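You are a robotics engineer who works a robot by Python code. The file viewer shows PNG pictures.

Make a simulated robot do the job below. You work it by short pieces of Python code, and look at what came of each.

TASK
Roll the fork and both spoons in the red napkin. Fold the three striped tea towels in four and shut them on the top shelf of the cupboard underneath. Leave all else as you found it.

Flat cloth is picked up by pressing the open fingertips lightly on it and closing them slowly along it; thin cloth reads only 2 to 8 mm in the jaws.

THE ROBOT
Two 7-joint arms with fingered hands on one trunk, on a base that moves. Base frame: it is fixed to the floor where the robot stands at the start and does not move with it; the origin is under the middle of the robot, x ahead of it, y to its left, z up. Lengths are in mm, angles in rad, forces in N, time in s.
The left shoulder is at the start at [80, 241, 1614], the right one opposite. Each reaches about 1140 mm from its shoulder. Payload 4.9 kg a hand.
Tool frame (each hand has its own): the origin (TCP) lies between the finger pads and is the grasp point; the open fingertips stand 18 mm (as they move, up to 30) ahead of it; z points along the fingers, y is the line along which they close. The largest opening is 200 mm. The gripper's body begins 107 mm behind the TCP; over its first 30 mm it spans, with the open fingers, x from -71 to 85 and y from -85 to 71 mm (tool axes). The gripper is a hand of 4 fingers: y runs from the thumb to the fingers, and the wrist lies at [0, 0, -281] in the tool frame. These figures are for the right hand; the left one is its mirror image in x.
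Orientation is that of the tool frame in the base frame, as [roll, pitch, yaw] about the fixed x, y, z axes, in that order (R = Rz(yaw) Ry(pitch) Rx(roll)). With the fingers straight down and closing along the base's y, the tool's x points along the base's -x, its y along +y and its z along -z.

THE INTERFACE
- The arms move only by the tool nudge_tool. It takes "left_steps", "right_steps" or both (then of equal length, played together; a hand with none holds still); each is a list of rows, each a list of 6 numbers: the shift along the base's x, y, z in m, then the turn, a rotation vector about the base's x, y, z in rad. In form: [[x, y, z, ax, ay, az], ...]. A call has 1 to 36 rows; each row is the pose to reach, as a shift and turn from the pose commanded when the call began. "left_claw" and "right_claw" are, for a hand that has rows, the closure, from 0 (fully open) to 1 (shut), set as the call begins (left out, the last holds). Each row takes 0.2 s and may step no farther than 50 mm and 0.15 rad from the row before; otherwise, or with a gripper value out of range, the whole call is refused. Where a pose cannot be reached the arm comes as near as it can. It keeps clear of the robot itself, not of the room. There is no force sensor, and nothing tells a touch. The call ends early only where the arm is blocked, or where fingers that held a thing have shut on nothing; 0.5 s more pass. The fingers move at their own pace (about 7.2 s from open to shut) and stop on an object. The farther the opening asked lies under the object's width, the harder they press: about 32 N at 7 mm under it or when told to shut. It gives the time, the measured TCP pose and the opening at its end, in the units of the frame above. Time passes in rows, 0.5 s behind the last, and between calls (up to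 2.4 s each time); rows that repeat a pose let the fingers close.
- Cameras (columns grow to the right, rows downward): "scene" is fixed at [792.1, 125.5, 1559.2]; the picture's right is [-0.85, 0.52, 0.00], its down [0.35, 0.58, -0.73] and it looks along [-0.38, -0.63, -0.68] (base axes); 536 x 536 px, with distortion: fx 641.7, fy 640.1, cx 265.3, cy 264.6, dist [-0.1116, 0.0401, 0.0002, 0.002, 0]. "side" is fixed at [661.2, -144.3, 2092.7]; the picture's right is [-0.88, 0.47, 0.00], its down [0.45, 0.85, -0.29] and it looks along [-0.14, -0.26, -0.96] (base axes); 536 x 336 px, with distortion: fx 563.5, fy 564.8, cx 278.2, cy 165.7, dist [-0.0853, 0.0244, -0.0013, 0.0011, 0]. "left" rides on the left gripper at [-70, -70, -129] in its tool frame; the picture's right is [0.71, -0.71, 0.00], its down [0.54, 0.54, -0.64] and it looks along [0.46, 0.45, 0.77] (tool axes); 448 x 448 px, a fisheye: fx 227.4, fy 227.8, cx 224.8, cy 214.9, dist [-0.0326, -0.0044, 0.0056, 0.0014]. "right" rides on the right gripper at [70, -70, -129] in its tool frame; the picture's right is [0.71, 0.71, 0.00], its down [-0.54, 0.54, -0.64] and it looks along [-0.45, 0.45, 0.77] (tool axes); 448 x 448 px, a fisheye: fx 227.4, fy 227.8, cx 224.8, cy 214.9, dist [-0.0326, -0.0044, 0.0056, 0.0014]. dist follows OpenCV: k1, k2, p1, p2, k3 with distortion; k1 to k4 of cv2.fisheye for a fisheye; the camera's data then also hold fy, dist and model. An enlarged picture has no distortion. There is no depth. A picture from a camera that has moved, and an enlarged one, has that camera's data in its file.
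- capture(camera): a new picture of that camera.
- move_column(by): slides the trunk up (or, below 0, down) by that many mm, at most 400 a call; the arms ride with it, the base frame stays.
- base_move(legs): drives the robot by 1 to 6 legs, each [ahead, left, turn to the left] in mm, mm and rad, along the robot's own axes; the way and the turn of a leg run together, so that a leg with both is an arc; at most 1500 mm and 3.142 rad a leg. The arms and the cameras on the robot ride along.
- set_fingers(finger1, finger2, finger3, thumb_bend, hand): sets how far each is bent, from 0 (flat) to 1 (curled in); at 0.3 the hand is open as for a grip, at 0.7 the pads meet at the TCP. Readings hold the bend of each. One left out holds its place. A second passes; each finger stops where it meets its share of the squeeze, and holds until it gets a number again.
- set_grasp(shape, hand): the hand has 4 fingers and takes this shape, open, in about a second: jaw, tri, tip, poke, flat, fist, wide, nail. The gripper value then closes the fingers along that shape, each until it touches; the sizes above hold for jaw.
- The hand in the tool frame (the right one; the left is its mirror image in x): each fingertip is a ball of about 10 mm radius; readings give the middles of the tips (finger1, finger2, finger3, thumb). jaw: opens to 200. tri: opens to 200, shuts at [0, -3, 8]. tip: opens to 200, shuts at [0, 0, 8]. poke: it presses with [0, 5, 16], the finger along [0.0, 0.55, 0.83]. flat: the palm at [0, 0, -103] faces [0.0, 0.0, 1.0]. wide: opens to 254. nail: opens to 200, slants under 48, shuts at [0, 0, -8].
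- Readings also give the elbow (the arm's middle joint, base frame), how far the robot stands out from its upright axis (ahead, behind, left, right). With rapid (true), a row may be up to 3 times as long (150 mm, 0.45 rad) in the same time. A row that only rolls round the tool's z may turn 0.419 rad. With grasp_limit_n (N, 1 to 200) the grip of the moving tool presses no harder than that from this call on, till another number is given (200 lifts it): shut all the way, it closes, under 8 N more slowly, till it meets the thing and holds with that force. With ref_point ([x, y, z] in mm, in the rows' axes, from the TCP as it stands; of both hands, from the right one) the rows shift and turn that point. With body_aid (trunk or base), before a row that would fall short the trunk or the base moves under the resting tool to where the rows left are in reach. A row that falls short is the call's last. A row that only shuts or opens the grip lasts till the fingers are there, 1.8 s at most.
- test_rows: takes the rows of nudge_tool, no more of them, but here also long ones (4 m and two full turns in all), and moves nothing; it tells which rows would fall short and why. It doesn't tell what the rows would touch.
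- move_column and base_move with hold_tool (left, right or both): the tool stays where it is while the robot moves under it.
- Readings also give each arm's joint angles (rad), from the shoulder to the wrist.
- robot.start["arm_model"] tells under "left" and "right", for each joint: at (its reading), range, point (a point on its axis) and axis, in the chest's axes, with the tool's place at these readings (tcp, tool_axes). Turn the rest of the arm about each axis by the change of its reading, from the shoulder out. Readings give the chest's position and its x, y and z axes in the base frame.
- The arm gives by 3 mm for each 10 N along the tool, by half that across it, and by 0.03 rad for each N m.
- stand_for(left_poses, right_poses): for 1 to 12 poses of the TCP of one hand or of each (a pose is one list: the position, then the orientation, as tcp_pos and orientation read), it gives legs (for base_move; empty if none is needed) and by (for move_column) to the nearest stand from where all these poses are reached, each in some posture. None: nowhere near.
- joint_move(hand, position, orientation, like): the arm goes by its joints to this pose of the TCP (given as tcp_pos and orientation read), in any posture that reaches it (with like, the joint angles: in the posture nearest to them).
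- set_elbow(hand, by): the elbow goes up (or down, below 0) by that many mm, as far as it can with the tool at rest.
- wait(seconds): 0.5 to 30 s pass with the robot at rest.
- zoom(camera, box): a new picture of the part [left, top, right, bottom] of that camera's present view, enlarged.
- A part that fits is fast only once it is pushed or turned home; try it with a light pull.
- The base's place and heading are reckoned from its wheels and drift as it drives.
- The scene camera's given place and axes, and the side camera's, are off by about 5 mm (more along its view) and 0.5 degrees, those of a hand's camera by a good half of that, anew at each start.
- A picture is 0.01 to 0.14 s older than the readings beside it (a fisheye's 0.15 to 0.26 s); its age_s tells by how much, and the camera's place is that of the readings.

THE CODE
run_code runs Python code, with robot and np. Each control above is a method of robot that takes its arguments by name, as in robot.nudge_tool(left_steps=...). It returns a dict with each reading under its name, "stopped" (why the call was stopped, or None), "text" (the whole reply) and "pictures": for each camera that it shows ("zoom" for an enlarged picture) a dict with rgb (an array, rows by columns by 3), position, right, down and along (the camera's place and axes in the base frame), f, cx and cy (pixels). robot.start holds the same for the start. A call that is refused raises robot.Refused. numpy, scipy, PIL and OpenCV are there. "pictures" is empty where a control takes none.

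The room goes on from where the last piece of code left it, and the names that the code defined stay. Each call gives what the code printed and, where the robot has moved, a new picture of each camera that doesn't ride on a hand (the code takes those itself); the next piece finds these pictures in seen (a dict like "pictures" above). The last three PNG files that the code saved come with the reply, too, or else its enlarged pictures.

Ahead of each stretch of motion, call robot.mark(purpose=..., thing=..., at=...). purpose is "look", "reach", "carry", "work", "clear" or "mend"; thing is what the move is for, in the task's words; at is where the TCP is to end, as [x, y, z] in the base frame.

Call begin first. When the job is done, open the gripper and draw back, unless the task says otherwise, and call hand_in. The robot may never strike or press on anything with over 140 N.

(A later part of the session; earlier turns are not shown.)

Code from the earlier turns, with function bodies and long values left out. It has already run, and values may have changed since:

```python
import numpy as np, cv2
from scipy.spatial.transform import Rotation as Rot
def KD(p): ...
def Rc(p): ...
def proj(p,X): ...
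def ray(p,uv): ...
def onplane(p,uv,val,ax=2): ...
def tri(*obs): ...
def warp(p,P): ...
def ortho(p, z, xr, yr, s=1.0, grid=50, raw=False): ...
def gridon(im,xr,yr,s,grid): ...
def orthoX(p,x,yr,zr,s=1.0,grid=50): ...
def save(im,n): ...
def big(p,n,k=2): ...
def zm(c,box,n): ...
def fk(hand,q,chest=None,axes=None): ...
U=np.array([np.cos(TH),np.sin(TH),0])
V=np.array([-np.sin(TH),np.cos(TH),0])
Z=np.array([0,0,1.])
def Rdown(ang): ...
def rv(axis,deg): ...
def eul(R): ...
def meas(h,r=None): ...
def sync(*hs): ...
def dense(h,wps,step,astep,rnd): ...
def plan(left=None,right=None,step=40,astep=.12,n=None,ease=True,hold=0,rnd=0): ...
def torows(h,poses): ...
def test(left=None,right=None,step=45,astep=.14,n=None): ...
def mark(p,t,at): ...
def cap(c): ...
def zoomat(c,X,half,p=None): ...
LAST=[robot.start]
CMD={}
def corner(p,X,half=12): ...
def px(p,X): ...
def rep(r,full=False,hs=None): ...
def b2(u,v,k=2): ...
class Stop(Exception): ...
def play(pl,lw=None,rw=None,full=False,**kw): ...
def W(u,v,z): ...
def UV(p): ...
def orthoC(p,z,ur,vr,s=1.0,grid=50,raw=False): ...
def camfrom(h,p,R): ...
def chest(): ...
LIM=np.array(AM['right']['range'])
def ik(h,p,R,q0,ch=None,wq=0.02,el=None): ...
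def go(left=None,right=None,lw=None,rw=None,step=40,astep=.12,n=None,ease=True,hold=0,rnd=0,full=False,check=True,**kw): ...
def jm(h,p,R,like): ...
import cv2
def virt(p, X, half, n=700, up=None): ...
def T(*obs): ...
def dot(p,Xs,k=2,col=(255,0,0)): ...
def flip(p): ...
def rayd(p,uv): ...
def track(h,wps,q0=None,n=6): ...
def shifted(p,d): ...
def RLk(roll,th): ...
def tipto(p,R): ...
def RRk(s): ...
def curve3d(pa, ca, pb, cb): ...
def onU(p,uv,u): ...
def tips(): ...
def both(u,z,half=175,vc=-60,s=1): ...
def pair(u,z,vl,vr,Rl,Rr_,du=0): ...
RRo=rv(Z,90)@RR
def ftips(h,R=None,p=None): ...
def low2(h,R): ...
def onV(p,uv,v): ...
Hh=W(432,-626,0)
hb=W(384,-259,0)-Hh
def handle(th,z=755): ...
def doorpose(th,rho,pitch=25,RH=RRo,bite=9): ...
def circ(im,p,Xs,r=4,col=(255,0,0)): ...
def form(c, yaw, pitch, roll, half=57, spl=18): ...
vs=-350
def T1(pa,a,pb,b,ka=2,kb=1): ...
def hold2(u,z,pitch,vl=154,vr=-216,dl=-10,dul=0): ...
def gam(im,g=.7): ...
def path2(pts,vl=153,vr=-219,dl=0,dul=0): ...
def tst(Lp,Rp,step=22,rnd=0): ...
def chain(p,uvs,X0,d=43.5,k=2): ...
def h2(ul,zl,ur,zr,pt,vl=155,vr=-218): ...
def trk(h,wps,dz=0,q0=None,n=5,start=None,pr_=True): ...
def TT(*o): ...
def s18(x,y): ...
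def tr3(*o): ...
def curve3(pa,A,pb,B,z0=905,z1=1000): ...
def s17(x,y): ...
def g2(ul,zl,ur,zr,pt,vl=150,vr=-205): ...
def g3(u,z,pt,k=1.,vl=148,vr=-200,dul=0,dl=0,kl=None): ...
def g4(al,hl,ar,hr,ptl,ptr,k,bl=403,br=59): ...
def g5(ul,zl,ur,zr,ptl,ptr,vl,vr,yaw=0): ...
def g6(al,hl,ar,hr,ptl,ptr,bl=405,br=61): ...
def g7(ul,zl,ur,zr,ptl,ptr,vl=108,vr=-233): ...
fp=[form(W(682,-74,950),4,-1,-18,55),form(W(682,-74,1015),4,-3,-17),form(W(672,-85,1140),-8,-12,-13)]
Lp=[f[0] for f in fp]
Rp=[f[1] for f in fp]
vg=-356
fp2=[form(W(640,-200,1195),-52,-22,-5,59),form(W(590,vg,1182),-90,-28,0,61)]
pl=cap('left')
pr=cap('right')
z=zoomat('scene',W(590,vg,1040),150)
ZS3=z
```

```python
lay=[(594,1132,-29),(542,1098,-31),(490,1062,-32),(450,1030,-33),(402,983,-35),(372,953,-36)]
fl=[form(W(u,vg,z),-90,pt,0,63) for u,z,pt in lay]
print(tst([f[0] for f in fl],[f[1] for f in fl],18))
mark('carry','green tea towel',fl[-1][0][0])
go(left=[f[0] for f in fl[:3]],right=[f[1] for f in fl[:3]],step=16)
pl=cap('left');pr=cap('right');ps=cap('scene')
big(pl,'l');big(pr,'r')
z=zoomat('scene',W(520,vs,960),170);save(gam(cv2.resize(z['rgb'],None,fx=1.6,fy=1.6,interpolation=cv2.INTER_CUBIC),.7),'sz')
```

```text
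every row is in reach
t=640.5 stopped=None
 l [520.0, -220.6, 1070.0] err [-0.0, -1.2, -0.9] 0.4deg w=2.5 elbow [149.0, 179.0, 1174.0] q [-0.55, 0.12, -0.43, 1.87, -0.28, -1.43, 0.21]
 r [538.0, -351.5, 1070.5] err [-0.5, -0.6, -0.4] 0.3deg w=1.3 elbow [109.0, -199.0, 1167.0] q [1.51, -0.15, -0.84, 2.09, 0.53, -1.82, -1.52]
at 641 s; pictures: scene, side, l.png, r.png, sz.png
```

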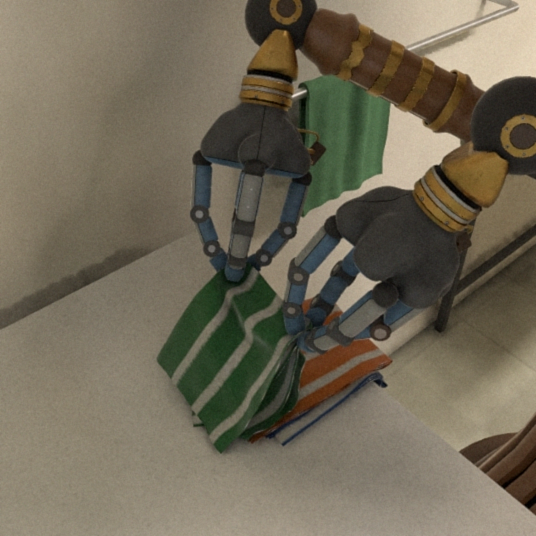

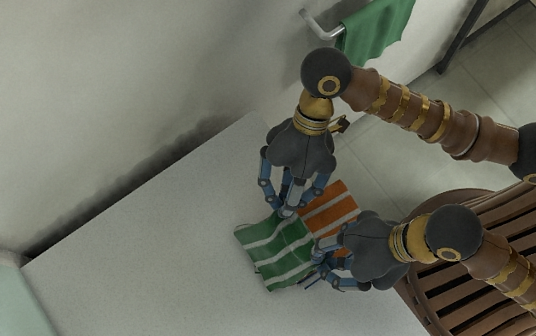

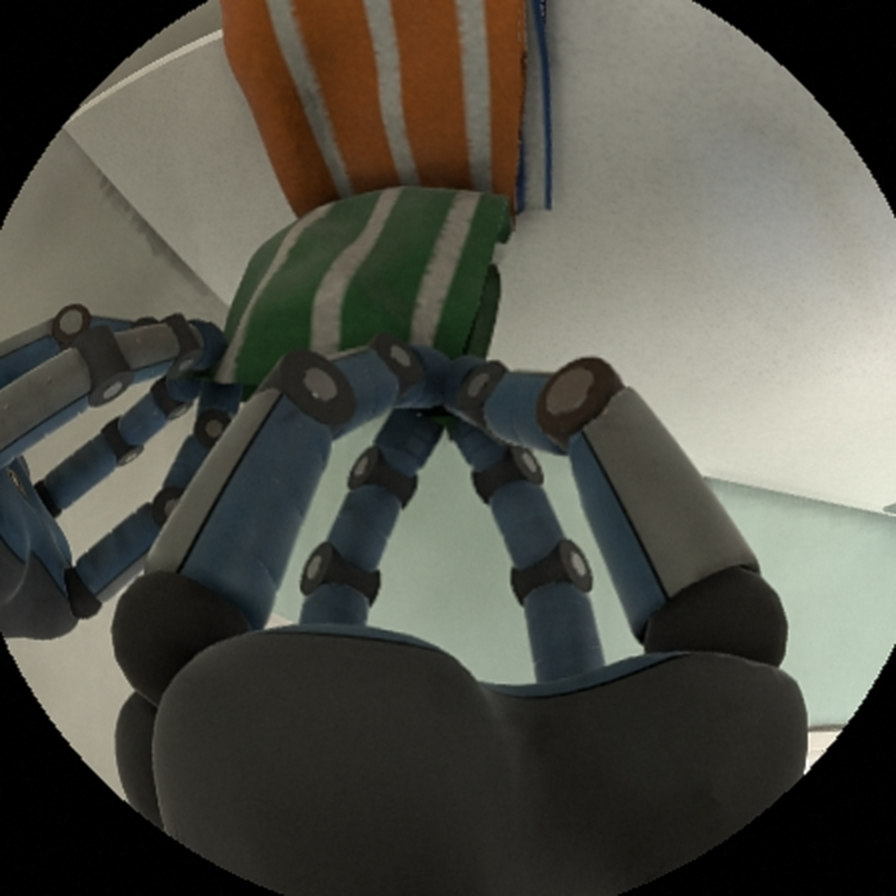

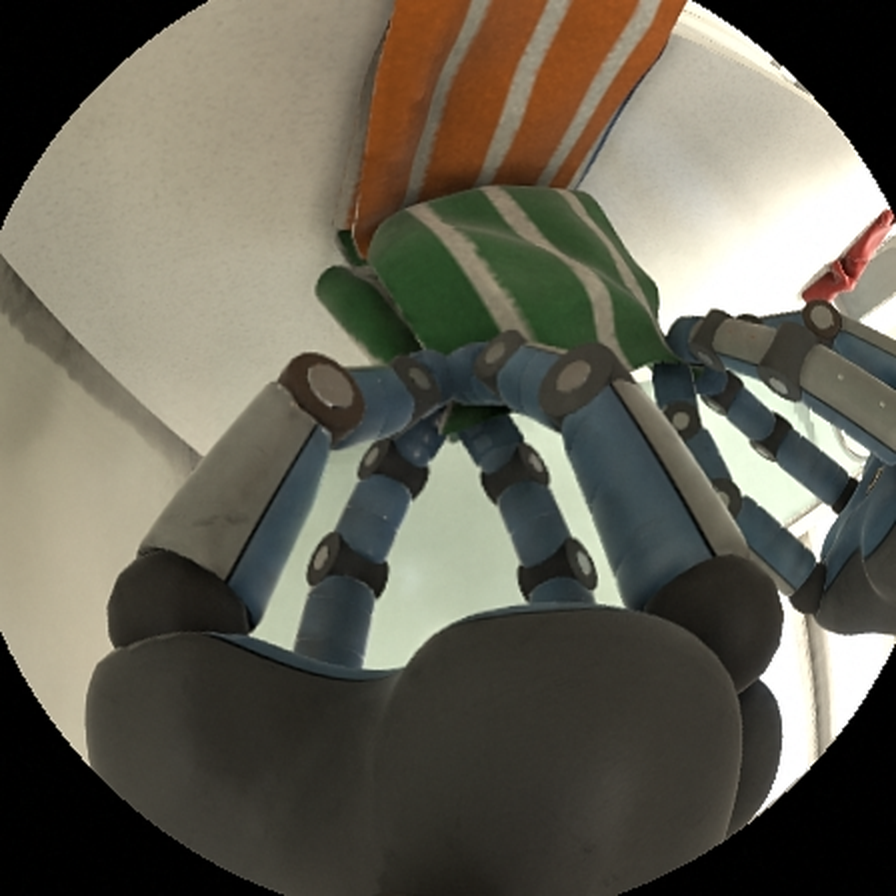

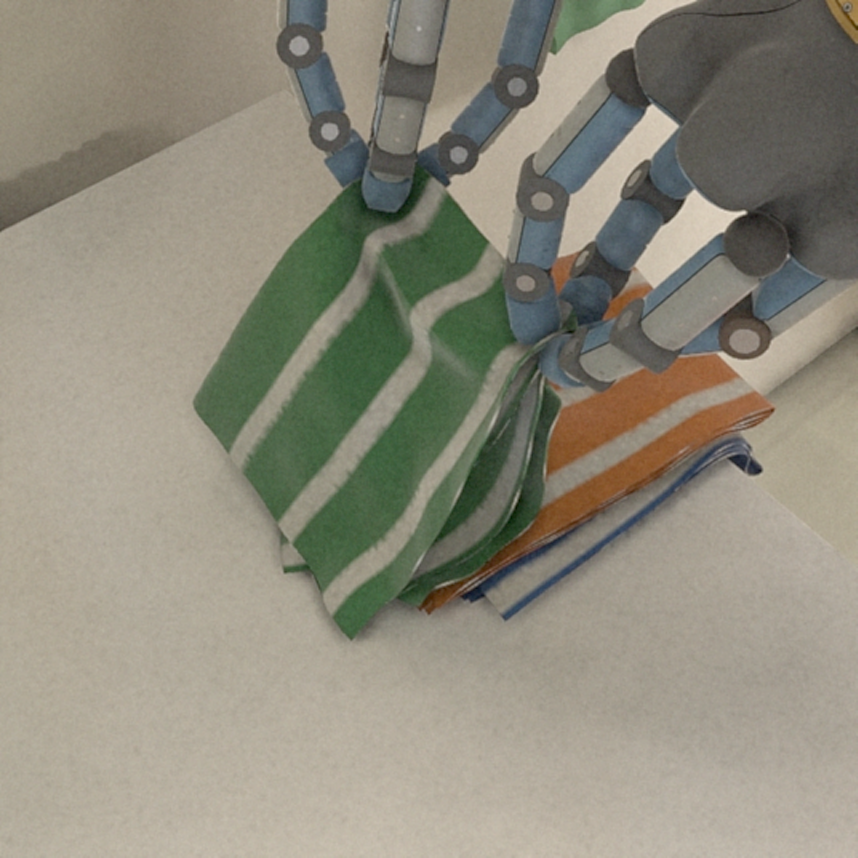

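```python
print([UV(t).round(1) for t in tips()], LAST[0]['t'])
fl=[form(W(u,vg,z),-90,pt,0,64) for u,z,pt in lay[3:]]
go(left=[f[0] for f in fl],right=[f[1] for f in fl],step=14)
pl=cap('left');pr=cap('right');ps=cap('scene')
big(pl,'l');big(pr,'r')
z=zoomat('scene',W(470,vs,930),150);save(gam(cv2.resize(z['rgb'],None,fx=1.8,fy=1.8,interpolation=cv2.INTER_CUBIC),.65),'sz')
```

```text
[array([ 490., -293., 1062.]), array([ 490., -419., 1062.])] 640.5
t=644.1 stopped=None
 l [402.6, -235.8, 960.6] err [0.1, -0.9, -0.9] 0.2deg w=2.5 elbow [79.0, 215.0, 1165.0] q [-0.65, -0.04, -0.54, 1.74, -0.54, -1.23, 0.49]
 r [419.4, -368.6, 961.4] err [-1.8, -0.2, -0.1] 0.5deg w=1.3 elbow [85.0, -107.0, 1185.0] q [1.49, -0.38, -0.41, 2.01, 0.54, -1.76, -2.05]
at 645 s; pictures: scene, side, l.png, r.png, sz.png
```

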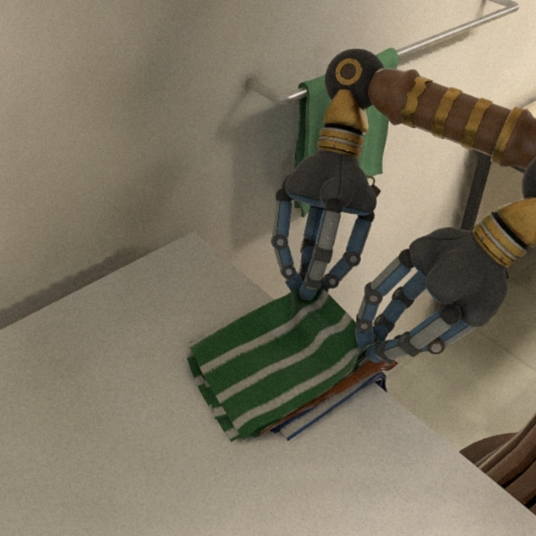

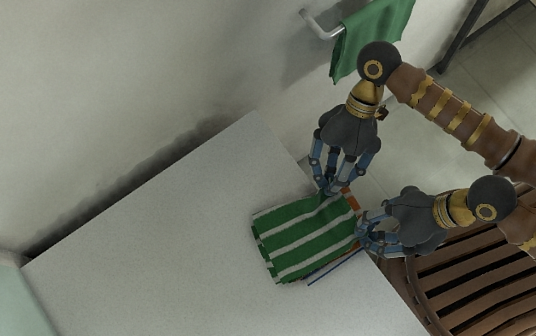

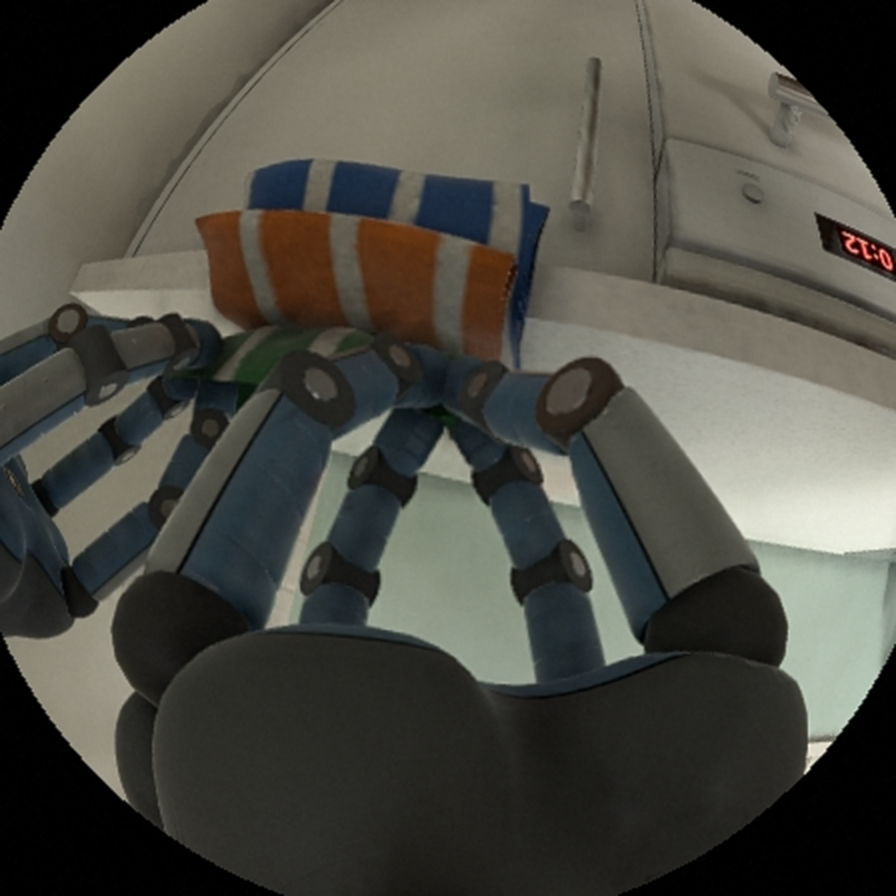

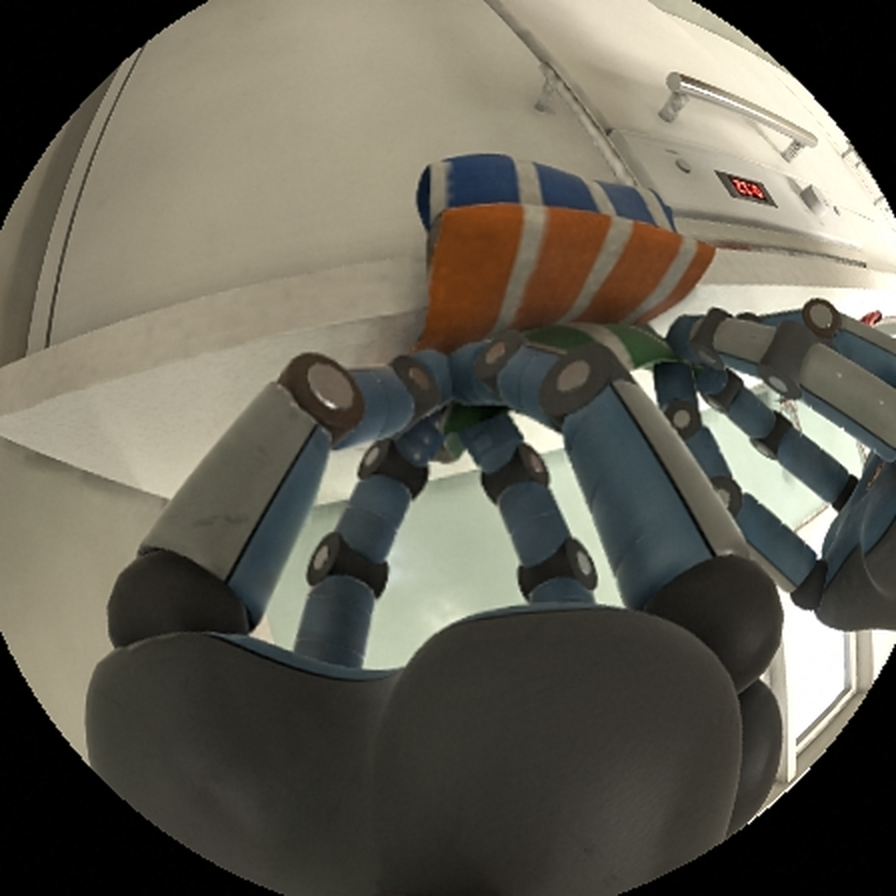

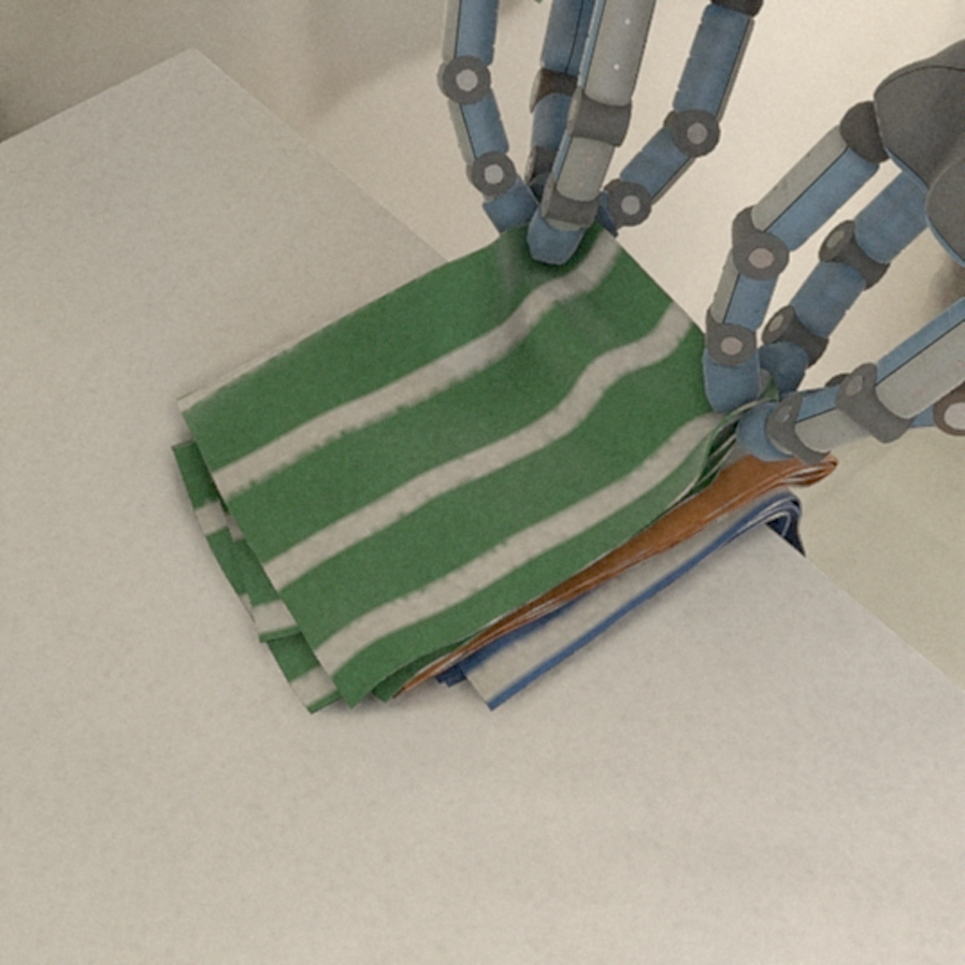

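```python
print([UV(t).round(1) for t in tips()], LAST[0]['t'])
z=zoomat('scene',W(560,-365,925),85);ZS4=z;save(gam(cv2.resize(z['rgb'],None,fx=2,fy=2,interpolation=cv2.INTER_CUBIC),.55),'sz')
zd=zoomat('side',W(480,-365,925),80)
save(gam(np.array(orthoC(zd,925,(330,620),(-480,-240),3.2)),.6),'sd')
ps=cap('scene');z2=zoomat('scene',W(470,vs,930),150)
save(gam(np.array(orthoC(z2,922,(330,620),(-480,-240),3.2)),.6),'so')
```

```text
[array([ 372., -292.,  953.]), array([ 372., -420.,  953.])] 644.1
at 645 s; pictures: sz.png, sd.png, so.png
```

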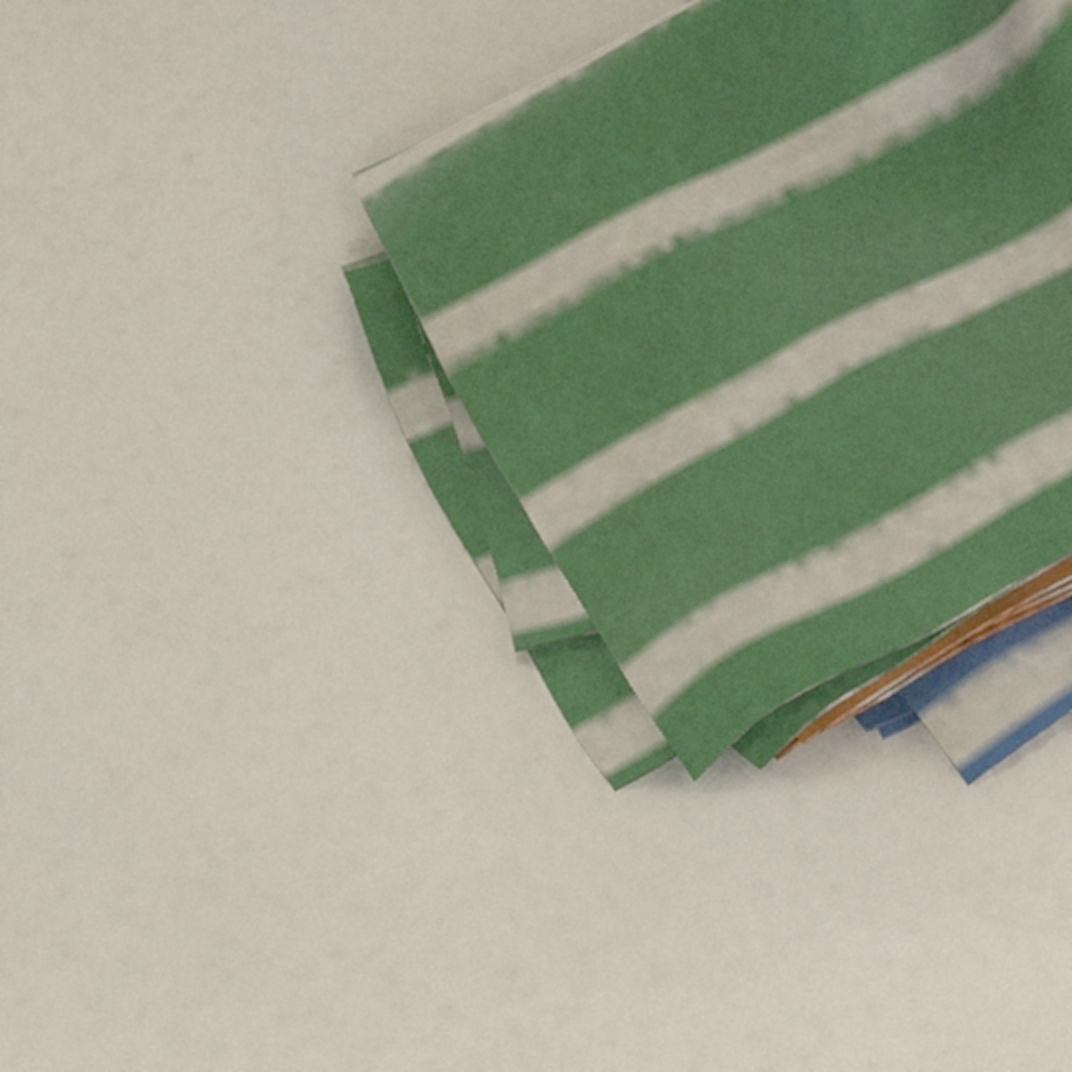

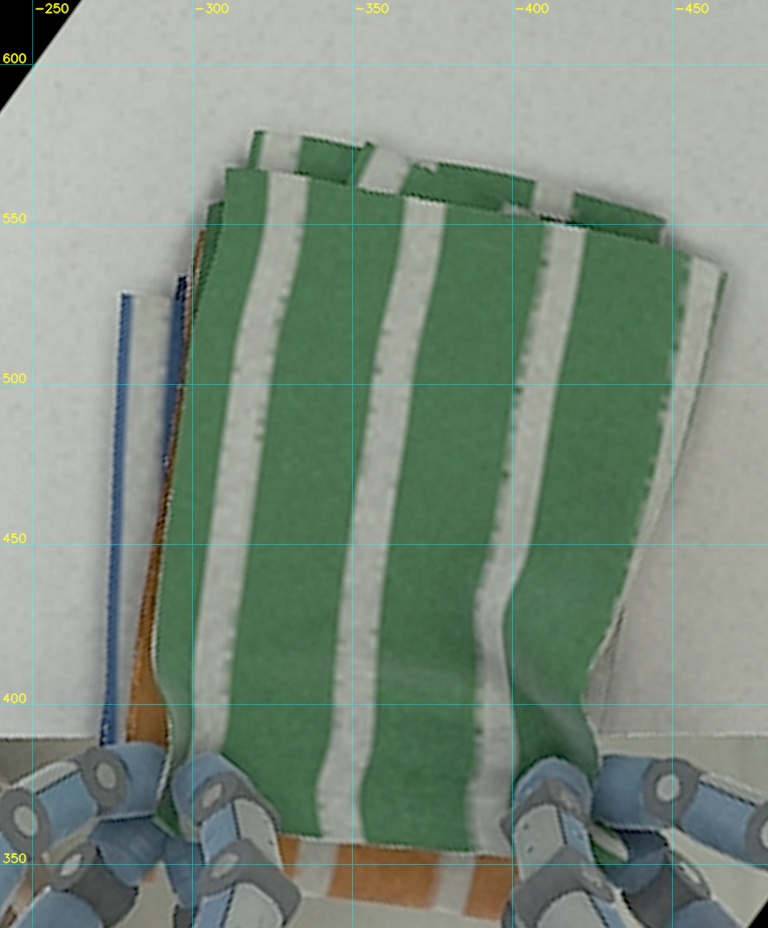

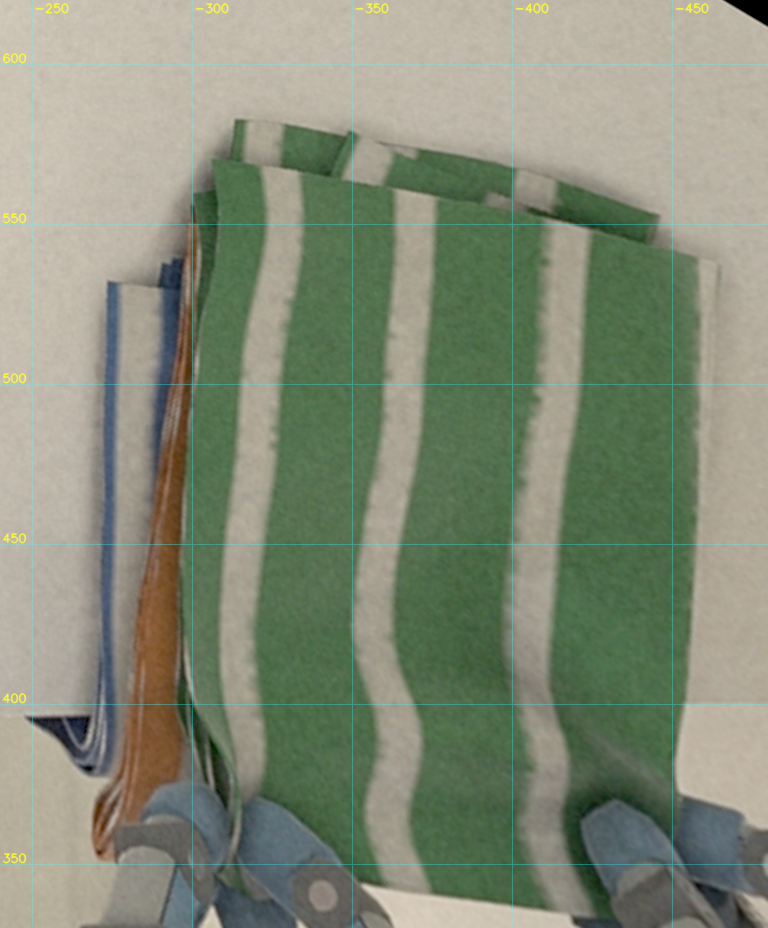

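```python
print('blue droop',TT((pl,(250,175)),(pr,(428,166))),TT((pl,(322,160)),(pr,(523,160))),TT((pl,(410,172)),(pr,(594,181))),TT((pl,(510,184)),(pr,(645,190))))
print('orange fold',TT((pl,(196,218)),(pr,(442,209))),TT((pl,(345,214)),(pr,(625,222))),TT((pl,(517,258)),(pr,(716,246))))
print('handle top',TT((pl,(581,208)),(pr,(549,75))))
c_,ax_=chest();print(c_,np.round(ax_,3))
t_,Rt_,pts_,x_=fk('right',np.array(LAST[0]['right_joint angles']),c_,ax_);print(np.round(t_),np.round(pts_))
print(UV(Hh),UV(hb))
import inspect
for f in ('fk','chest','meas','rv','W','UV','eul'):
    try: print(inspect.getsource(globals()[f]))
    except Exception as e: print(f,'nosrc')
print(LAST[0]['stands out'],LAST[0]['trunk travel left (down, up)'])
```

```text
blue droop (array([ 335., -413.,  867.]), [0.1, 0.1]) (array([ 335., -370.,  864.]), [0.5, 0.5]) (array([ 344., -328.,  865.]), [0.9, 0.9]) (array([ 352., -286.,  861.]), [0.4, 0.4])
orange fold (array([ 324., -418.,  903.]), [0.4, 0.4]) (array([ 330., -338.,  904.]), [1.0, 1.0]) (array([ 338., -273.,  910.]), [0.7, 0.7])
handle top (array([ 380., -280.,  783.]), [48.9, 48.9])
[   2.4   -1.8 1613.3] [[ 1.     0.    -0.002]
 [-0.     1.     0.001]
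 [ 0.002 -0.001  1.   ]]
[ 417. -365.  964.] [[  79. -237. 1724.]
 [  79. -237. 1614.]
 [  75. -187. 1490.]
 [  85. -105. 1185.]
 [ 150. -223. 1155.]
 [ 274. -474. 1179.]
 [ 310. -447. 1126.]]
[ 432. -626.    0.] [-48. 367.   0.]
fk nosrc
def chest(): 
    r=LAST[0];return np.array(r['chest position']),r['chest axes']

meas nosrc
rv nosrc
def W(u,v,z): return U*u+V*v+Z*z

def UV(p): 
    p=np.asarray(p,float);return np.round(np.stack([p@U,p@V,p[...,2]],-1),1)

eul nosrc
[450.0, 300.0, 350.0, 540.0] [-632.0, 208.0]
at 645 s; pictures: none, as the robot has not moved
```

```python
Hh=W(432,-640,0);hb=W(-48,382,0)
def station(u,v,psi,dz):
    Rb=rv(Z,8+psi)
    return (W(u,v,0)+Rb@np.array([4.,-1,0])+Z*(1613+dz),Rb.T.tolist()),W(u,v,0),Rb
def sdbox(P,lo,hi):
    P=np.atleast_2d(P);c=(np.array(lo)+hi)/2;h=(np.array(hi)-lo)/2;d=np.abs(P-c)-h
    return np.linalg.norm(np.maximum(d,0),axis=1)+np.minimum(d.max(1),0)
def toUV(P): P=np.atleast_2d(P);return np.stack([P@U,P@V,P[:,2]],-1)
def doorloc(P,th):
    Q=np.atleast_2d(P)-Hh;Rm=rv(Z,th);return np.stack([Q@(Rm@U),Q@(Rm@V),Q[:,2]],-1)
def obst(P,th,shelf=None):
    Q=toUV(P)
    o={'top':sdbox(Q,[382,-665,872],[993,900,911]),'dish':sdbox(Q,[365,-205,100],[993,400,872]),'sideL':sdbox(Q,[441,-228,100],[993,-205,872]),
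       'sideR':sdbox(Q,[441,-665,100],[993,-630,872]),'wall':Q[:,1]+715,'rail':sdbox(Q,[-377,-715,1085],[235,-622,1110]),'rtowel':sdbox(Q,[0,-655,858],[190,-612,1110]),
       'table':sdbox(Q,[-1200,-715,0],[-470,200,745]),'door':sdbox(doorloc(P,th),[-9,-5,110],[9,427,868])}
    if shelf: o['shelf']=sdbox(Q,[445,-630,shelf-18],[993,-228,shelf])
    return o
def body(h,q,ch,w=40):
    t,Rt,pts,_=fk(h,q,*ch);pts=np.array(pts);S=[]
    for a,b,r0,r1 in ((1,3,62,62),(3,5,62,58)):
        for s in np.linspace(0,1,8): S.append((pts[a]+(pts[b]-pts[a])*s,r0+(r1-r0)*s))
    sx=1 if h=='right' else -1
    for zz,r_ in ((-230,50),(-190,48),(-150,62)): S.append((t+Rt@[0,0,zz],r_))
    for d in ([1,0],[0,1],[-1,0],[0,-1]):
        S.append((t+Rt@np.r_[np.array(d)*55,-125],28))
        S.append((t+Rt@np.r_[np.array(d)*(52+w*.42),-45],14))
    S.append((t+Rt@[70*sx,-70,-135],24))
    return np.array([s[0] for s in S]),np.array([s[1] for s in S]),pts
def chk(h,st,wps,q0,n=4,p0=None,pr_=True,shelf=None):
    ch,bc,Rb=st;q=np.array(q0);worst=[]
    for k,(p,R,th,w) in enumerate(wps):
        if p0 is not None:
            for s in np.linspace(0,1,n+1)[1:-1]:
                Rs=Rot.from_rotvec(s*Rot.from_matrix(R@p0[1].T).as_rotvec()).as_matrix()@p0[1]
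                q,e,ea,_=ik(h,p0[0]+(p-p0[0])*s,Rs,q,ch=ch)
        q,e,ea,_=ik(h,p,R,q,ch=ch);p0=(p,R)
        P,r_,pts=body(h,q,ch,w);o=obst(P,th,shelf)
        m={k_:float((v-r_).min()) for k_,v in o.items()}
        rad=np.hypot(*(P-bc)[:,:2].T);sel=(np.arange(len(P))>=5)&(P[:,2]<ch[0][2]-150)
        m['trunk']=float((rad-r_)[sel].min()-150) if sel.any() else 999
        lim=np.minimum(q-LIM[:,0],LIM[:,1]-q)
        b=sorted(m.items(),key=lambda x:x[1])[:3]
        if pr_: print(k,UV(p).round().astype(int),'th',th,'q',q.round(2),'e%.0f/%.0f'%(e,ea),'el',UV(pts[3]).round().astype(int),' '.join('%s:%d'%x for x in b))
        worst.append((e,ea,lim.min(),b[0]))
    return q,worst
Rpick=rv(Z,-5)@rv(V,-90)@RRo
def seq():
    s=[]
    p,R=doorpose(0,0,20,RRo,9);s.append((p-R[:,2]*90+Z*0,R,0,60))
    for th,rho in ((0,0),(15,-12),(30,-24),(45,-36),(60,-48)):
        p,R=doorpose(th,rho,20,RRo,9);s.append((p,R,th,0))
    s.append((W(60,-300,800),rv(Z,0)@rv(V,-70)@RRo,72,40))
    s.append((W(300,-358,880),Rpick,72,140));s.append((W(360,-358,915),Rpick,72,0));s.append((W(330,-358,1050),Rpick,72,0))
    s.append((W(250,-380,800),Rpick,72,0))
    s.append((W(680,-410,790),rv(Z,-8)@rv(V,-95)@RRo,72,0));s.append((W(470,-410,640),rv(Z,-8)@rv(V,-75)@RRo,72,0));s.append((W(470,-410,530),rv(Z,-8)@rv(V,-70)@RRo,72,0))
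    return s
for S_ in [(-120,-20,-50,-300),(-100,-30,-25,-330)]:
    print(S_,'hinge dist',np.linalg.norm(W(S_[0],S_[1],0)-Hh).round())
    chk('right',station(*S_),seq(),[0.3,0.0,-0.3,1.8,0,-0.3,-1.5])
```

```text
(-120, -20, -50, -300) hinge dist 830.0
0 [ 308 -258  782] th 0 q [-0.67 -0.36 -0.09  2.03  0.24 -0.46 -2.64] e0/0 el [-367 -207  882] trunk:6 dish:66 top:85
1 [ 393 -258  752] th 0 q [-0.65 -0.17 -0.14  1.8   0.19 -0.41 -2.58] e0/0 el [-284 -222  866] dish:2 trunk:6 door:45
2 [ 296 -283  752] th 15 q [-0.82 -0.38  0.11  1.96  0.53 -0.41 -2.88] e0/0 el [-376 -234  883] door:37 trunk:41 dish:95
3 [ 208 -332  752] th 30 q [-1.16 -0.61  0.42  2.04  0.84 -0.32 -3.  ] e0/0 el [-459 -316  926] door:28 table:118 trunk:121
4 [ 137 -402  752] th 45 q [-1.62 -0.97  0.59  2.02  1.1   0.04 -2.93] e0/0 el [-491 -490 1035] door:20 rtowel:85 rail:108
5 [  86 -489  752] th 60 q [-1.7  -1.15  0.64  1.91  0.24  0.27 -1.94] e0/0 el [-499 -542 1104] door:11 rtowel:38 rail:39
6 [  60 -300  800] th 72 q [-1.04 -0.99  0.19  2.31 -0.   -0.11 -2.18] e0/0 el [-595 -301 1035] trunk:68 door:114 table:172
7 [ 300 -358  880] th 72 q [-1.16 -0.43  0.41  2.04  0.   -0.07 -2.19] e0/0 el [-392 -295  893] door:68 trunk:89 table:105
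8 [ 360 -358  915] th 72 q [-1.33 -0.31  0.57  2.02  0.05 -0.19 -2.24] e0/0 el [-332 -300  878] top:49 trunk:86 door:95
9 [ 330 -358 1050] th 72 q [-1.38 -0.3   0.68  2.34  0.14 -0.53 -2.28] e0/0 el [-326 -307  878] trunk:91 top:124 table:133
10 [ 250 -380  800] th 72 q [-1.15 -0.52  0.41  1.89  0.07  0.17 -2.22] e0/0 el [-427 -304  908] door:31 table:106 trunk:112
11 [ 680 -410  790] th 72 q [-0.79  0.78  0.76  0.29 -0.89  0.67 -2.11] e0/0 el [  82 -290 1016] top:16 trunk:63 sideL:90
12 [ 470 -410  640] th 72 q [-0.88  0.11  0.35  1.16 -1.43  0.19 -1.02] e0/0 el [-160 -249  874] trunk:20 door:77 sideL:120
13 [ 470 -410  530] th 72 q [-0.92  0.31  0.63  0.68 -1.05  0.37 -1.66] e0/0 el [ -79 -252  899] trunk:14 door:77 sideL:118
(-100, -30, -25, -330) hinge dist 809.0
0 [ 308 -258  782] th 0 q [-0.48 -0.66 -0.04  2.27 -0.19 -0.39 -2.17] e0/0 el [-368 -288  906] trunk:28 dish:66 top:85
1 [ 393 -258  752] th 0 q [-0.49 -0.45 -0.02  2.08 -0.17 -0.42 -2.18] e0/0 el [-284 -288  864] dish:2 trunk:34 door:45
2 [ 296 -283  752] th 15 q [-0.62 -0.69  0.12  2.2  -0.06 -0.29 -2.21] e0/0 el [-376 -332  914] door:37 trunk:68 dish:95
3 [ 208 -332  752] th 30 q [-0.77 -0.94  0.26  2.24  0.04 -0.1  -2.17] e0/0 el [-442 -399  988] door:28 trunk:125 rtowel:154
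4 [ 137 -402  752] th 45 q [-0.88 -1.15  0.38  2.19 -0.05  0.13 -1.94] e0/0 el [-475 -462 1068] door:20 rtowel:85 rail:114
5 [  86 -489  752] th 60 q [-0.73 -1.15  0.6   2.07 -0.77  0.49 -1.18] e0/0 el [-498 -416 1071] door:11 rtowel:38 wall:79
6 [  60 -300  800] th 72 q [ 0.63 -1.15  0.22  2.38 -1.61  1.15 -0.99] e0/0 el [-325   60 1064] trunk:-43 door:114 rtowel:199
7 [ 300 -358  880] th 72 q [ 0.77 -0.8  -0.32  2.28 -1.75  0.89 -0.86] e0/0 el [-218    0  944] trunk:-128 door:68 dish:111
8 [ 360 -358  915] th 72 q [ 0.84 -0.72 -0.51  2.3  -1.96  0.82 -0.69] e0/0 el [-187  -16  924] trunk:-153 top:49 door:95
9 [ 330 -358 1050] th 72 q [ 0.83 -0.71 -0.56  2.57 -2.18  0.9  -0.37] e17/2 el [-186  -21  921] trunk:-149 top:106 rtowel:139
10 [ 250 -380  800] th 72 q [ 0.8  -0.78 -0.16  2.1  -1.54  1.02 -1.06] e0/0 el [-213   -9  935] trunk:-119 door:31 rtowel:132
11 [ 680 -410  790] th 72 q [ 1.87 -0.52 -1.57  1.33 -1.58  0.53 -1.33] e19/2 el [  52 -143  895] trunk:-29 top:18 dish:56
12 [ 470 -410  640] th 72 q [ 1.33 -0.51 -0.84  1.58 -1.99  0.69 -0.97] e0/0 el [-59 -96 879] trunk:-134 door:77 sideL:120
13 [ 470 -410  530] th 72 q [ 1.46 -0.4  -0.97  1.26 -1.81  0.6  -1.19] e0/0 el [ -45 -146  863] trunk:-83 door:77 sideL:118
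at 645 s; pictures: none, as the robot has not moved
```

```python
import time,itertools
def seqD(pitch=25,k=.7,thm=58):
    s=[]
    p,R=doorpose(0,0,pitch,RRo,9);s.append((p-R[:,2]*90,R,0,44))
    for th in (0,20,40,thm):
        p,R=doorpose(th,-k*th,pitch,RRo,9);s.append((p,R,th,0))
    return s
def seqP():
    return [(W(130,-330,850),rv(Z,0)@rv(V,-70)@RRo,72,40),(W(330,-358,880),Rpick,72,140),(W(360,-358,915),Rpick,72,0),(W(340,-358,1060),rv(Z,-5)@rv(V,-80)@RRo,72,0)]
t0=time.time();res=[]
for u0,v0,psi,dz in itertools.product((-130,-10),(0,90,180),(-8,-35,-60,-85),(-200,-80,30)):
    st=station(u0,v0,psi,dz)
    q,wd=chk('right',st,seqD()+seqP(),[0.0,0.0,-0.3,1.8,0,-0.3,-1.8],n=1,pr_=False)
    e=max(w[0] for w in wd);lim=min(w[2] for w in wd);cl=min([w[3] for w in wd if w[3][0] not in ('dish','door')]+[('none',99)],key=lambda x:x[1])
    res.append((u0,v0,psi,dz,round(e),round(lim,2),cl[0],round(cl[1])))
    if time.time()-t0>100: break
print(len(res),time.time()-t0)
for r_ in sorted([r for r in res if r[4]<2],key=lambda r:-min(r[5]*200,r[7]))[:22]: print(r_)
```

```text
72 34.13654947280884
(-130, 0, -35, -80, 0, np.float64(0.32), 'top', 50)
(-130, 90, -85, -200, 0, np.float64(0.25), 'top', 50)
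(-130, 180, -85, -200, 0, np.float64(0.38), 'top', 50)
(-130, 0, -8, -80, 0, np.float64(0.2), 'trunk', 44)
(-130, 90, -8, -80, 0, np.float64(0.2), 'top', 50)
(-10, 0, -35, -80, 0, np.float64(0.2), 'trunk', 49)
(-10, 90, -35, -80, 0, np.float64(0.2), 'top', 50)
(-10, 0, -8, 30, 0, np.float64(0.27), 'trunk', 38)
(-10, 180, -35, -80, 0, np.float64(0.19), 'top', 50)
(-10, 0, -35, 30, 0, np.float64(0.41), 'trunk', 37)
(-130, 90, -35, -80, 0, np.float64(0.18), 'top', 50)
(-130, 180, -8, -80, 0, np.float64(0.18), 'top', 50)
(-130, 0, -8, 30, 0, np.float64(0.4), 'trunk', 29)
(-130, 0, -35, 30, 0, np.float64(0.39), 'trunk', 23)
(-10, 90, -8, -80, 0, np.float64(0.06), 'top', 50)
(-10, 180, -8, -80, 0, np.float64(0.06), 'top', 50)
(-10, 0, -8, -80, 0, np.float64(0.05), 'trunk', 44)
(-130, 0, -8, -200, 0, np.float64(0.0), 'top', 50)
(-130, 90, -8, -200, 0, np.float64(0.0), 'top', 50)
(-130, 90, -35, -200, 0, np.float64(0.0), 'top', 50)
(-130, 90, -60, -200, 0, np.float64(0.0), 'top', 50)
(-130, 180, -8, -200, 0, np.float64(0.0), 'top', 50)
at 645 s; pictures: none, as the robot has not moved
```

```python
for dz in (0,-50):
    print('dz',dz)
    q,_=chk('right',station(-3,0,-8,dz),seqD(25,.7,58)+seqP(),[0.0,0.0,-0.3,1.8,0,-0.3,-1.8],n=3)
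ins=[(W(250,-390,820),rv(Z,-8)@rv(V,-85)@RRo,72,0),(W(680,-420,800),rv(Z,-8)@rv(V,-95)@RRo,72,0),(W(580,-420,720),rv(Z,-8)@rv(V,-85)@RRo,72,0),(W(470,-420,640),rv(Z,-8)@rv(V,-75)@RRo,72,0),(W(470,-420,530),rv(Z,-8)@rv(V,-70)@RRo,72,0)]
for dz in (-200,-300,-400):
    print('dz',dz);chk('right',station(-3,0,-8,dz),ins,q,n=3)
```

```text
dz 0
0 [ 311 -258  789] th 0 q [-0.06 -0.66  0.02  1.42 -0.25  0.38 -2.15] e0/0 el [-196 -229 1235] trunk:40 dish:59 top:78
1 [ 393 -258  751] th 0 q [-0.05 -0.46  0.    1.23 -0.25  0.38 -2.16] e0/0 el [-117 -232 1195] dish:2 trunk:31 door:41
2 [ 265 -296  751] th 20 q [-0.26 -0.64  0.17  1.23 -0.29  0.56 -2.06] e0/0 el [-187 -282 1231] door:31 trunk:84 dish:127
3 [ 158 -376  751] th 40 q [-0.46 -0.74  0.34  1.09 -0.3   0.81 -1.99] e0/0 el [-210 -347 1258] door:22 rtowel:99 trunk:133
4 [  91 -476  751] th 58 q [-0.71 -0.74  0.52  0.77 -0.29  1.11 -1.96] e0/0 el [-175 -413 1260] door:13 rtowel:26 rail:78
5 [ 130 -330  850] th 72 q [-0.14 -0.95  0.19  1.46 -0.23  0.73 -2.07] e0/0 el [-296 -254 1320] door:56 trunk:106 rtowel:159
6 [ 330 -358  880] th 72 q [-0.08 -0.59  0.2   1.28 -0.18  0.89 -2.13] e0/0 el [-170 -242 1219] trunk:53 door:77 top:87
7 [ 360 -358  915] th 72 q [-0.08 -0.61  0.19  1.42 -0.18  0.77 -2.11] e0/0 el [-180 -241 1225] top:49 trunk:55 door:95
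8 [ 340 -358 1060] th 72 q [-0.16 -0.93  0.21  2.06 -0.18  0.26 -2.01] e0/0 el [-289 -262 1313] trunk:104 top:136 rtowel:143
dz -50
0 [ 311 -258  789] th 0 q [-0.08 -0.75  0.02  1.61 -0.26  0.28 -2.12] e0/0 el [-229 -232 1207] trunk:42 dish:59 top:78
1 [ 393 -258  751] th 0 q [-0.08 -0.55  0.01  1.44 -0.26  0.25 -2.12] e0/0 el [-155 -236 1162] dish:2 trunk:36 door:41
2 [ 265 -296  751] th 20 q [-0.28 -0.75  0.16  1.45 -0.27  0.45 -2.04] e0/0 el [-226 -292 1208] door:31 trunk:102 dish:127
3 [ 158 -376  751] th 40 q [-0.46 -0.87  0.3   1.32 -0.27  0.71 -1.97] e0/0 el [-251 -358 1245] door:22 rtowel:99 trunk:152
4 [  91 -476  751] th 58 q [-0.66 -0.9   0.45  1.06 -0.26  0.98 -1.92] e0/0 el [-230 -424 1256] door:13 rtowel:26 rail:74
5 [ 130 -330  850] th 72 q [-0.14 -1.05  0.18  1.64 -0.22  0.66 -2.06] e0/0 el [-324 -255 1307] door:56 trunk:113 rtowel:159
6 [ 330 -358  880] th 72 q [-0.08 -0.68  0.19  1.49 -0.17  0.78 -2.11] e0/0 el [-207 -239 1192] trunk:62 door:77 top:87
7 [ 360 -358  915] th 72 q [-0.08 -0.7   0.19  1.61 -0.18  0.67 -2.09] e0/0 el [-211 -240 1195] top:49 trunk:64 door:95
8 [ 340 -358 1060] th 72 q [-0.18 -0.99  0.22  2.2  -0.17  0.17 -2.  ] e0/0 el [-306 -269 1284] trunk:108 top:136 rtowel:143
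dz -200
0 [ 250 -390  820] th 72 q [-0.08 -0.98  0.24  1.85 -0.13  0.61 -2.05] e0/0 el [-304 -235 1131] door:27 trunk:100 rtowel:121
1 [ 680 -420  800] th 72 q [-0.2  -0.07  0.38  1.25 -0.37  0.5  -1.99] e0/0 el [  54 -262  965] top:16 trunk:50 dish:95
2 [ 580 -420  720] th 72 q [-0.21 -0.24  0.36  1.32 -0.36  0.43 -1.95] e0/0 el [ -25 -266  971] trunk:48 top:74 door:101
3 [ 470 -420  640] th 72 q [-0.21 -0.39  0.35  1.31 -0.36  0.4  -1.92] e0/0 el [ -90 -271  986] trunk:55 door:67 sideL:129
4 [ 470 -420  530] th 72 q [-0.25 -0.18  0.49  0.86 -0.46  0.58 -1.96] e0/0 el [   2 -271  968] trunk:52 door:68 sideL:127
dz -300
0 [ 250 -390  820] th 72 q [-0.08 -1.13  0.27  2.14 -0.13  0.47 -2.  ] e0/0 el [-343 -233 1086] door:27 trunk:117 rtowel:121
1 [ 680 -420  800] th 72 q [-0.44 -0.17  0.54  1.59 -0.37  0.24 -1.9 ] e0/0 el [  12 -280  868] top:16 trunk:58 sideL:99
2 [ 580 -420  720] th 72 q [-0.35 -0.37  0.42  1.67 -0.31  0.17 -1.9 ] e0/0 el [ -77 -290  884] trunk:68 top:74 door:101
3 [ 470 -420  640] th 72 q [-0.31 -0.55  0.36  1.68 -0.29  0.16 -1.89] e0/0 el [-151 -295  913] door:67 trunk:83 sideL:129
4 [ 470 -420  530] th 72 q [-0.32 -0.42  0.38  1.36 -0.31  0.27 -1.92] e0/0 el [ -97 -289  890] door:68 trunk:69 sideL:127
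dz -400
0 [ 250 -390  820] th 72 q [ 0.28 -1.15  0.36  2.4  -0.93  0.55 -1.18] e0/0 el [-321 -101  996] door:27 trunk:44 rtowel:121
1 [ 680 -420  800] th 72 q [ 0.06 -0.17  0.13  1.85 -1.72  0.19 -0.59] e0/0 el [  11 -246  766] top:16 trunk:34 dish:96
2 [ 580 -420  720] th 72 q [ 0.12 -0.37  0.14  1.95 -1.88  0.27 -0.43] e0/0 el [ -77 -220  782] trunk:18 top:74 door:101
3 [ 470 -420  640] th 72 q [ 0.12 -0.57  0.21  1.98 -1.83  0.33 -0.47] e0/0 el [-158 -202  815] trunk:22 door:67 sideL:129
4 [ 470 -420  530] th 72 q [ 0.12 -0.49  0.2   1.71 -1.58  0.31 -0.79] e0/0 el [-125 -209  800] trunk:19 door:68 sideL:127
at 645 s; pictures: none, as the robot has not moved
```

```python
pL,R_L=CMD['left'];pR,R_R=CMD['right']
mark('clear','green tea towel',pL+W(0,60,60))
go(left=[(pL+W(0,3,2),R_L)],right=[(pR+W(0,-3,2),R_R)],lw=48,rw=48,n=8,ease=False)
pL,R_L=CMD['left'];pR,R_R=CMD['right']
for bl,br in [(-16,-16),(-12,-16),(-8,-14),(-4,-12)]:
    Lp=[(pL+W(bl,18,3),R_L),(pL+W(bl,44,14),R_L),(pL+W(-4,52,55),R_L)]
    Rp=[(pR+W(br,-16,2),R_R),(pR+W(br,-40,12),R_R),(pR+W(-26,-52,36),R_R)]
    t=tst(Lp,Rp,14);print(bl,br,t)
    if 'every row' in t: break
go(left=Lp,right=Rp,step=14)
z=zoomat('scene',W(450,vs,930),160);save(gam(cv2.resize(z['rgb'],None,fx=1.7,fy=1.7,interpolation=cv2.INTER_CUBIC),.65),'sz')
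pl=cap('left');pr=cap('right');big(pl,'l');big(pr,'r')
```

```text
t=647.8 stopped=None
 l [402.0, -231.7, 962.6] err [-0.0, 0.2, -0.9] 0.3deg w=47.2 elbow [77.0, 217.0, 1165.0] q [-0.65, -0.05, -0.54, 1.75, -0.54, -1.24, 0.48]
 r [420.8, -372.5, 963.7] err [-0.8, -1.2, 0.2] 0.2deg w=48.3 elbow [86.0, -111.0, 1184.0] q [1.48, -0.38, -0.42, 2.01, 0.55, -1.76, -2.04]
-16 -16 every row is in reach
t=650.2 stopped=None
 l [390.9, -180.4, 1017.4] err [0.1, 0.6, -1.1] 0.3deg w=47.2 elbow [36.0, 249.0, 1167.0] q [-0.62, -0.17, -0.49, 1.99, -0.53, -1.31, 0.34]
 r [402.3, -427.3, 999.8] err [-0.8, -0.9, 0.3] 0.2deg w=48.3 elbow [84.0, -160.0, 1172.0] q [1.46, -0.26, -0.34, 2.03, 0.62, -1.87, -1.99]
at 650 s; pictures: scene, side, sz.png, l.png, r.png
```

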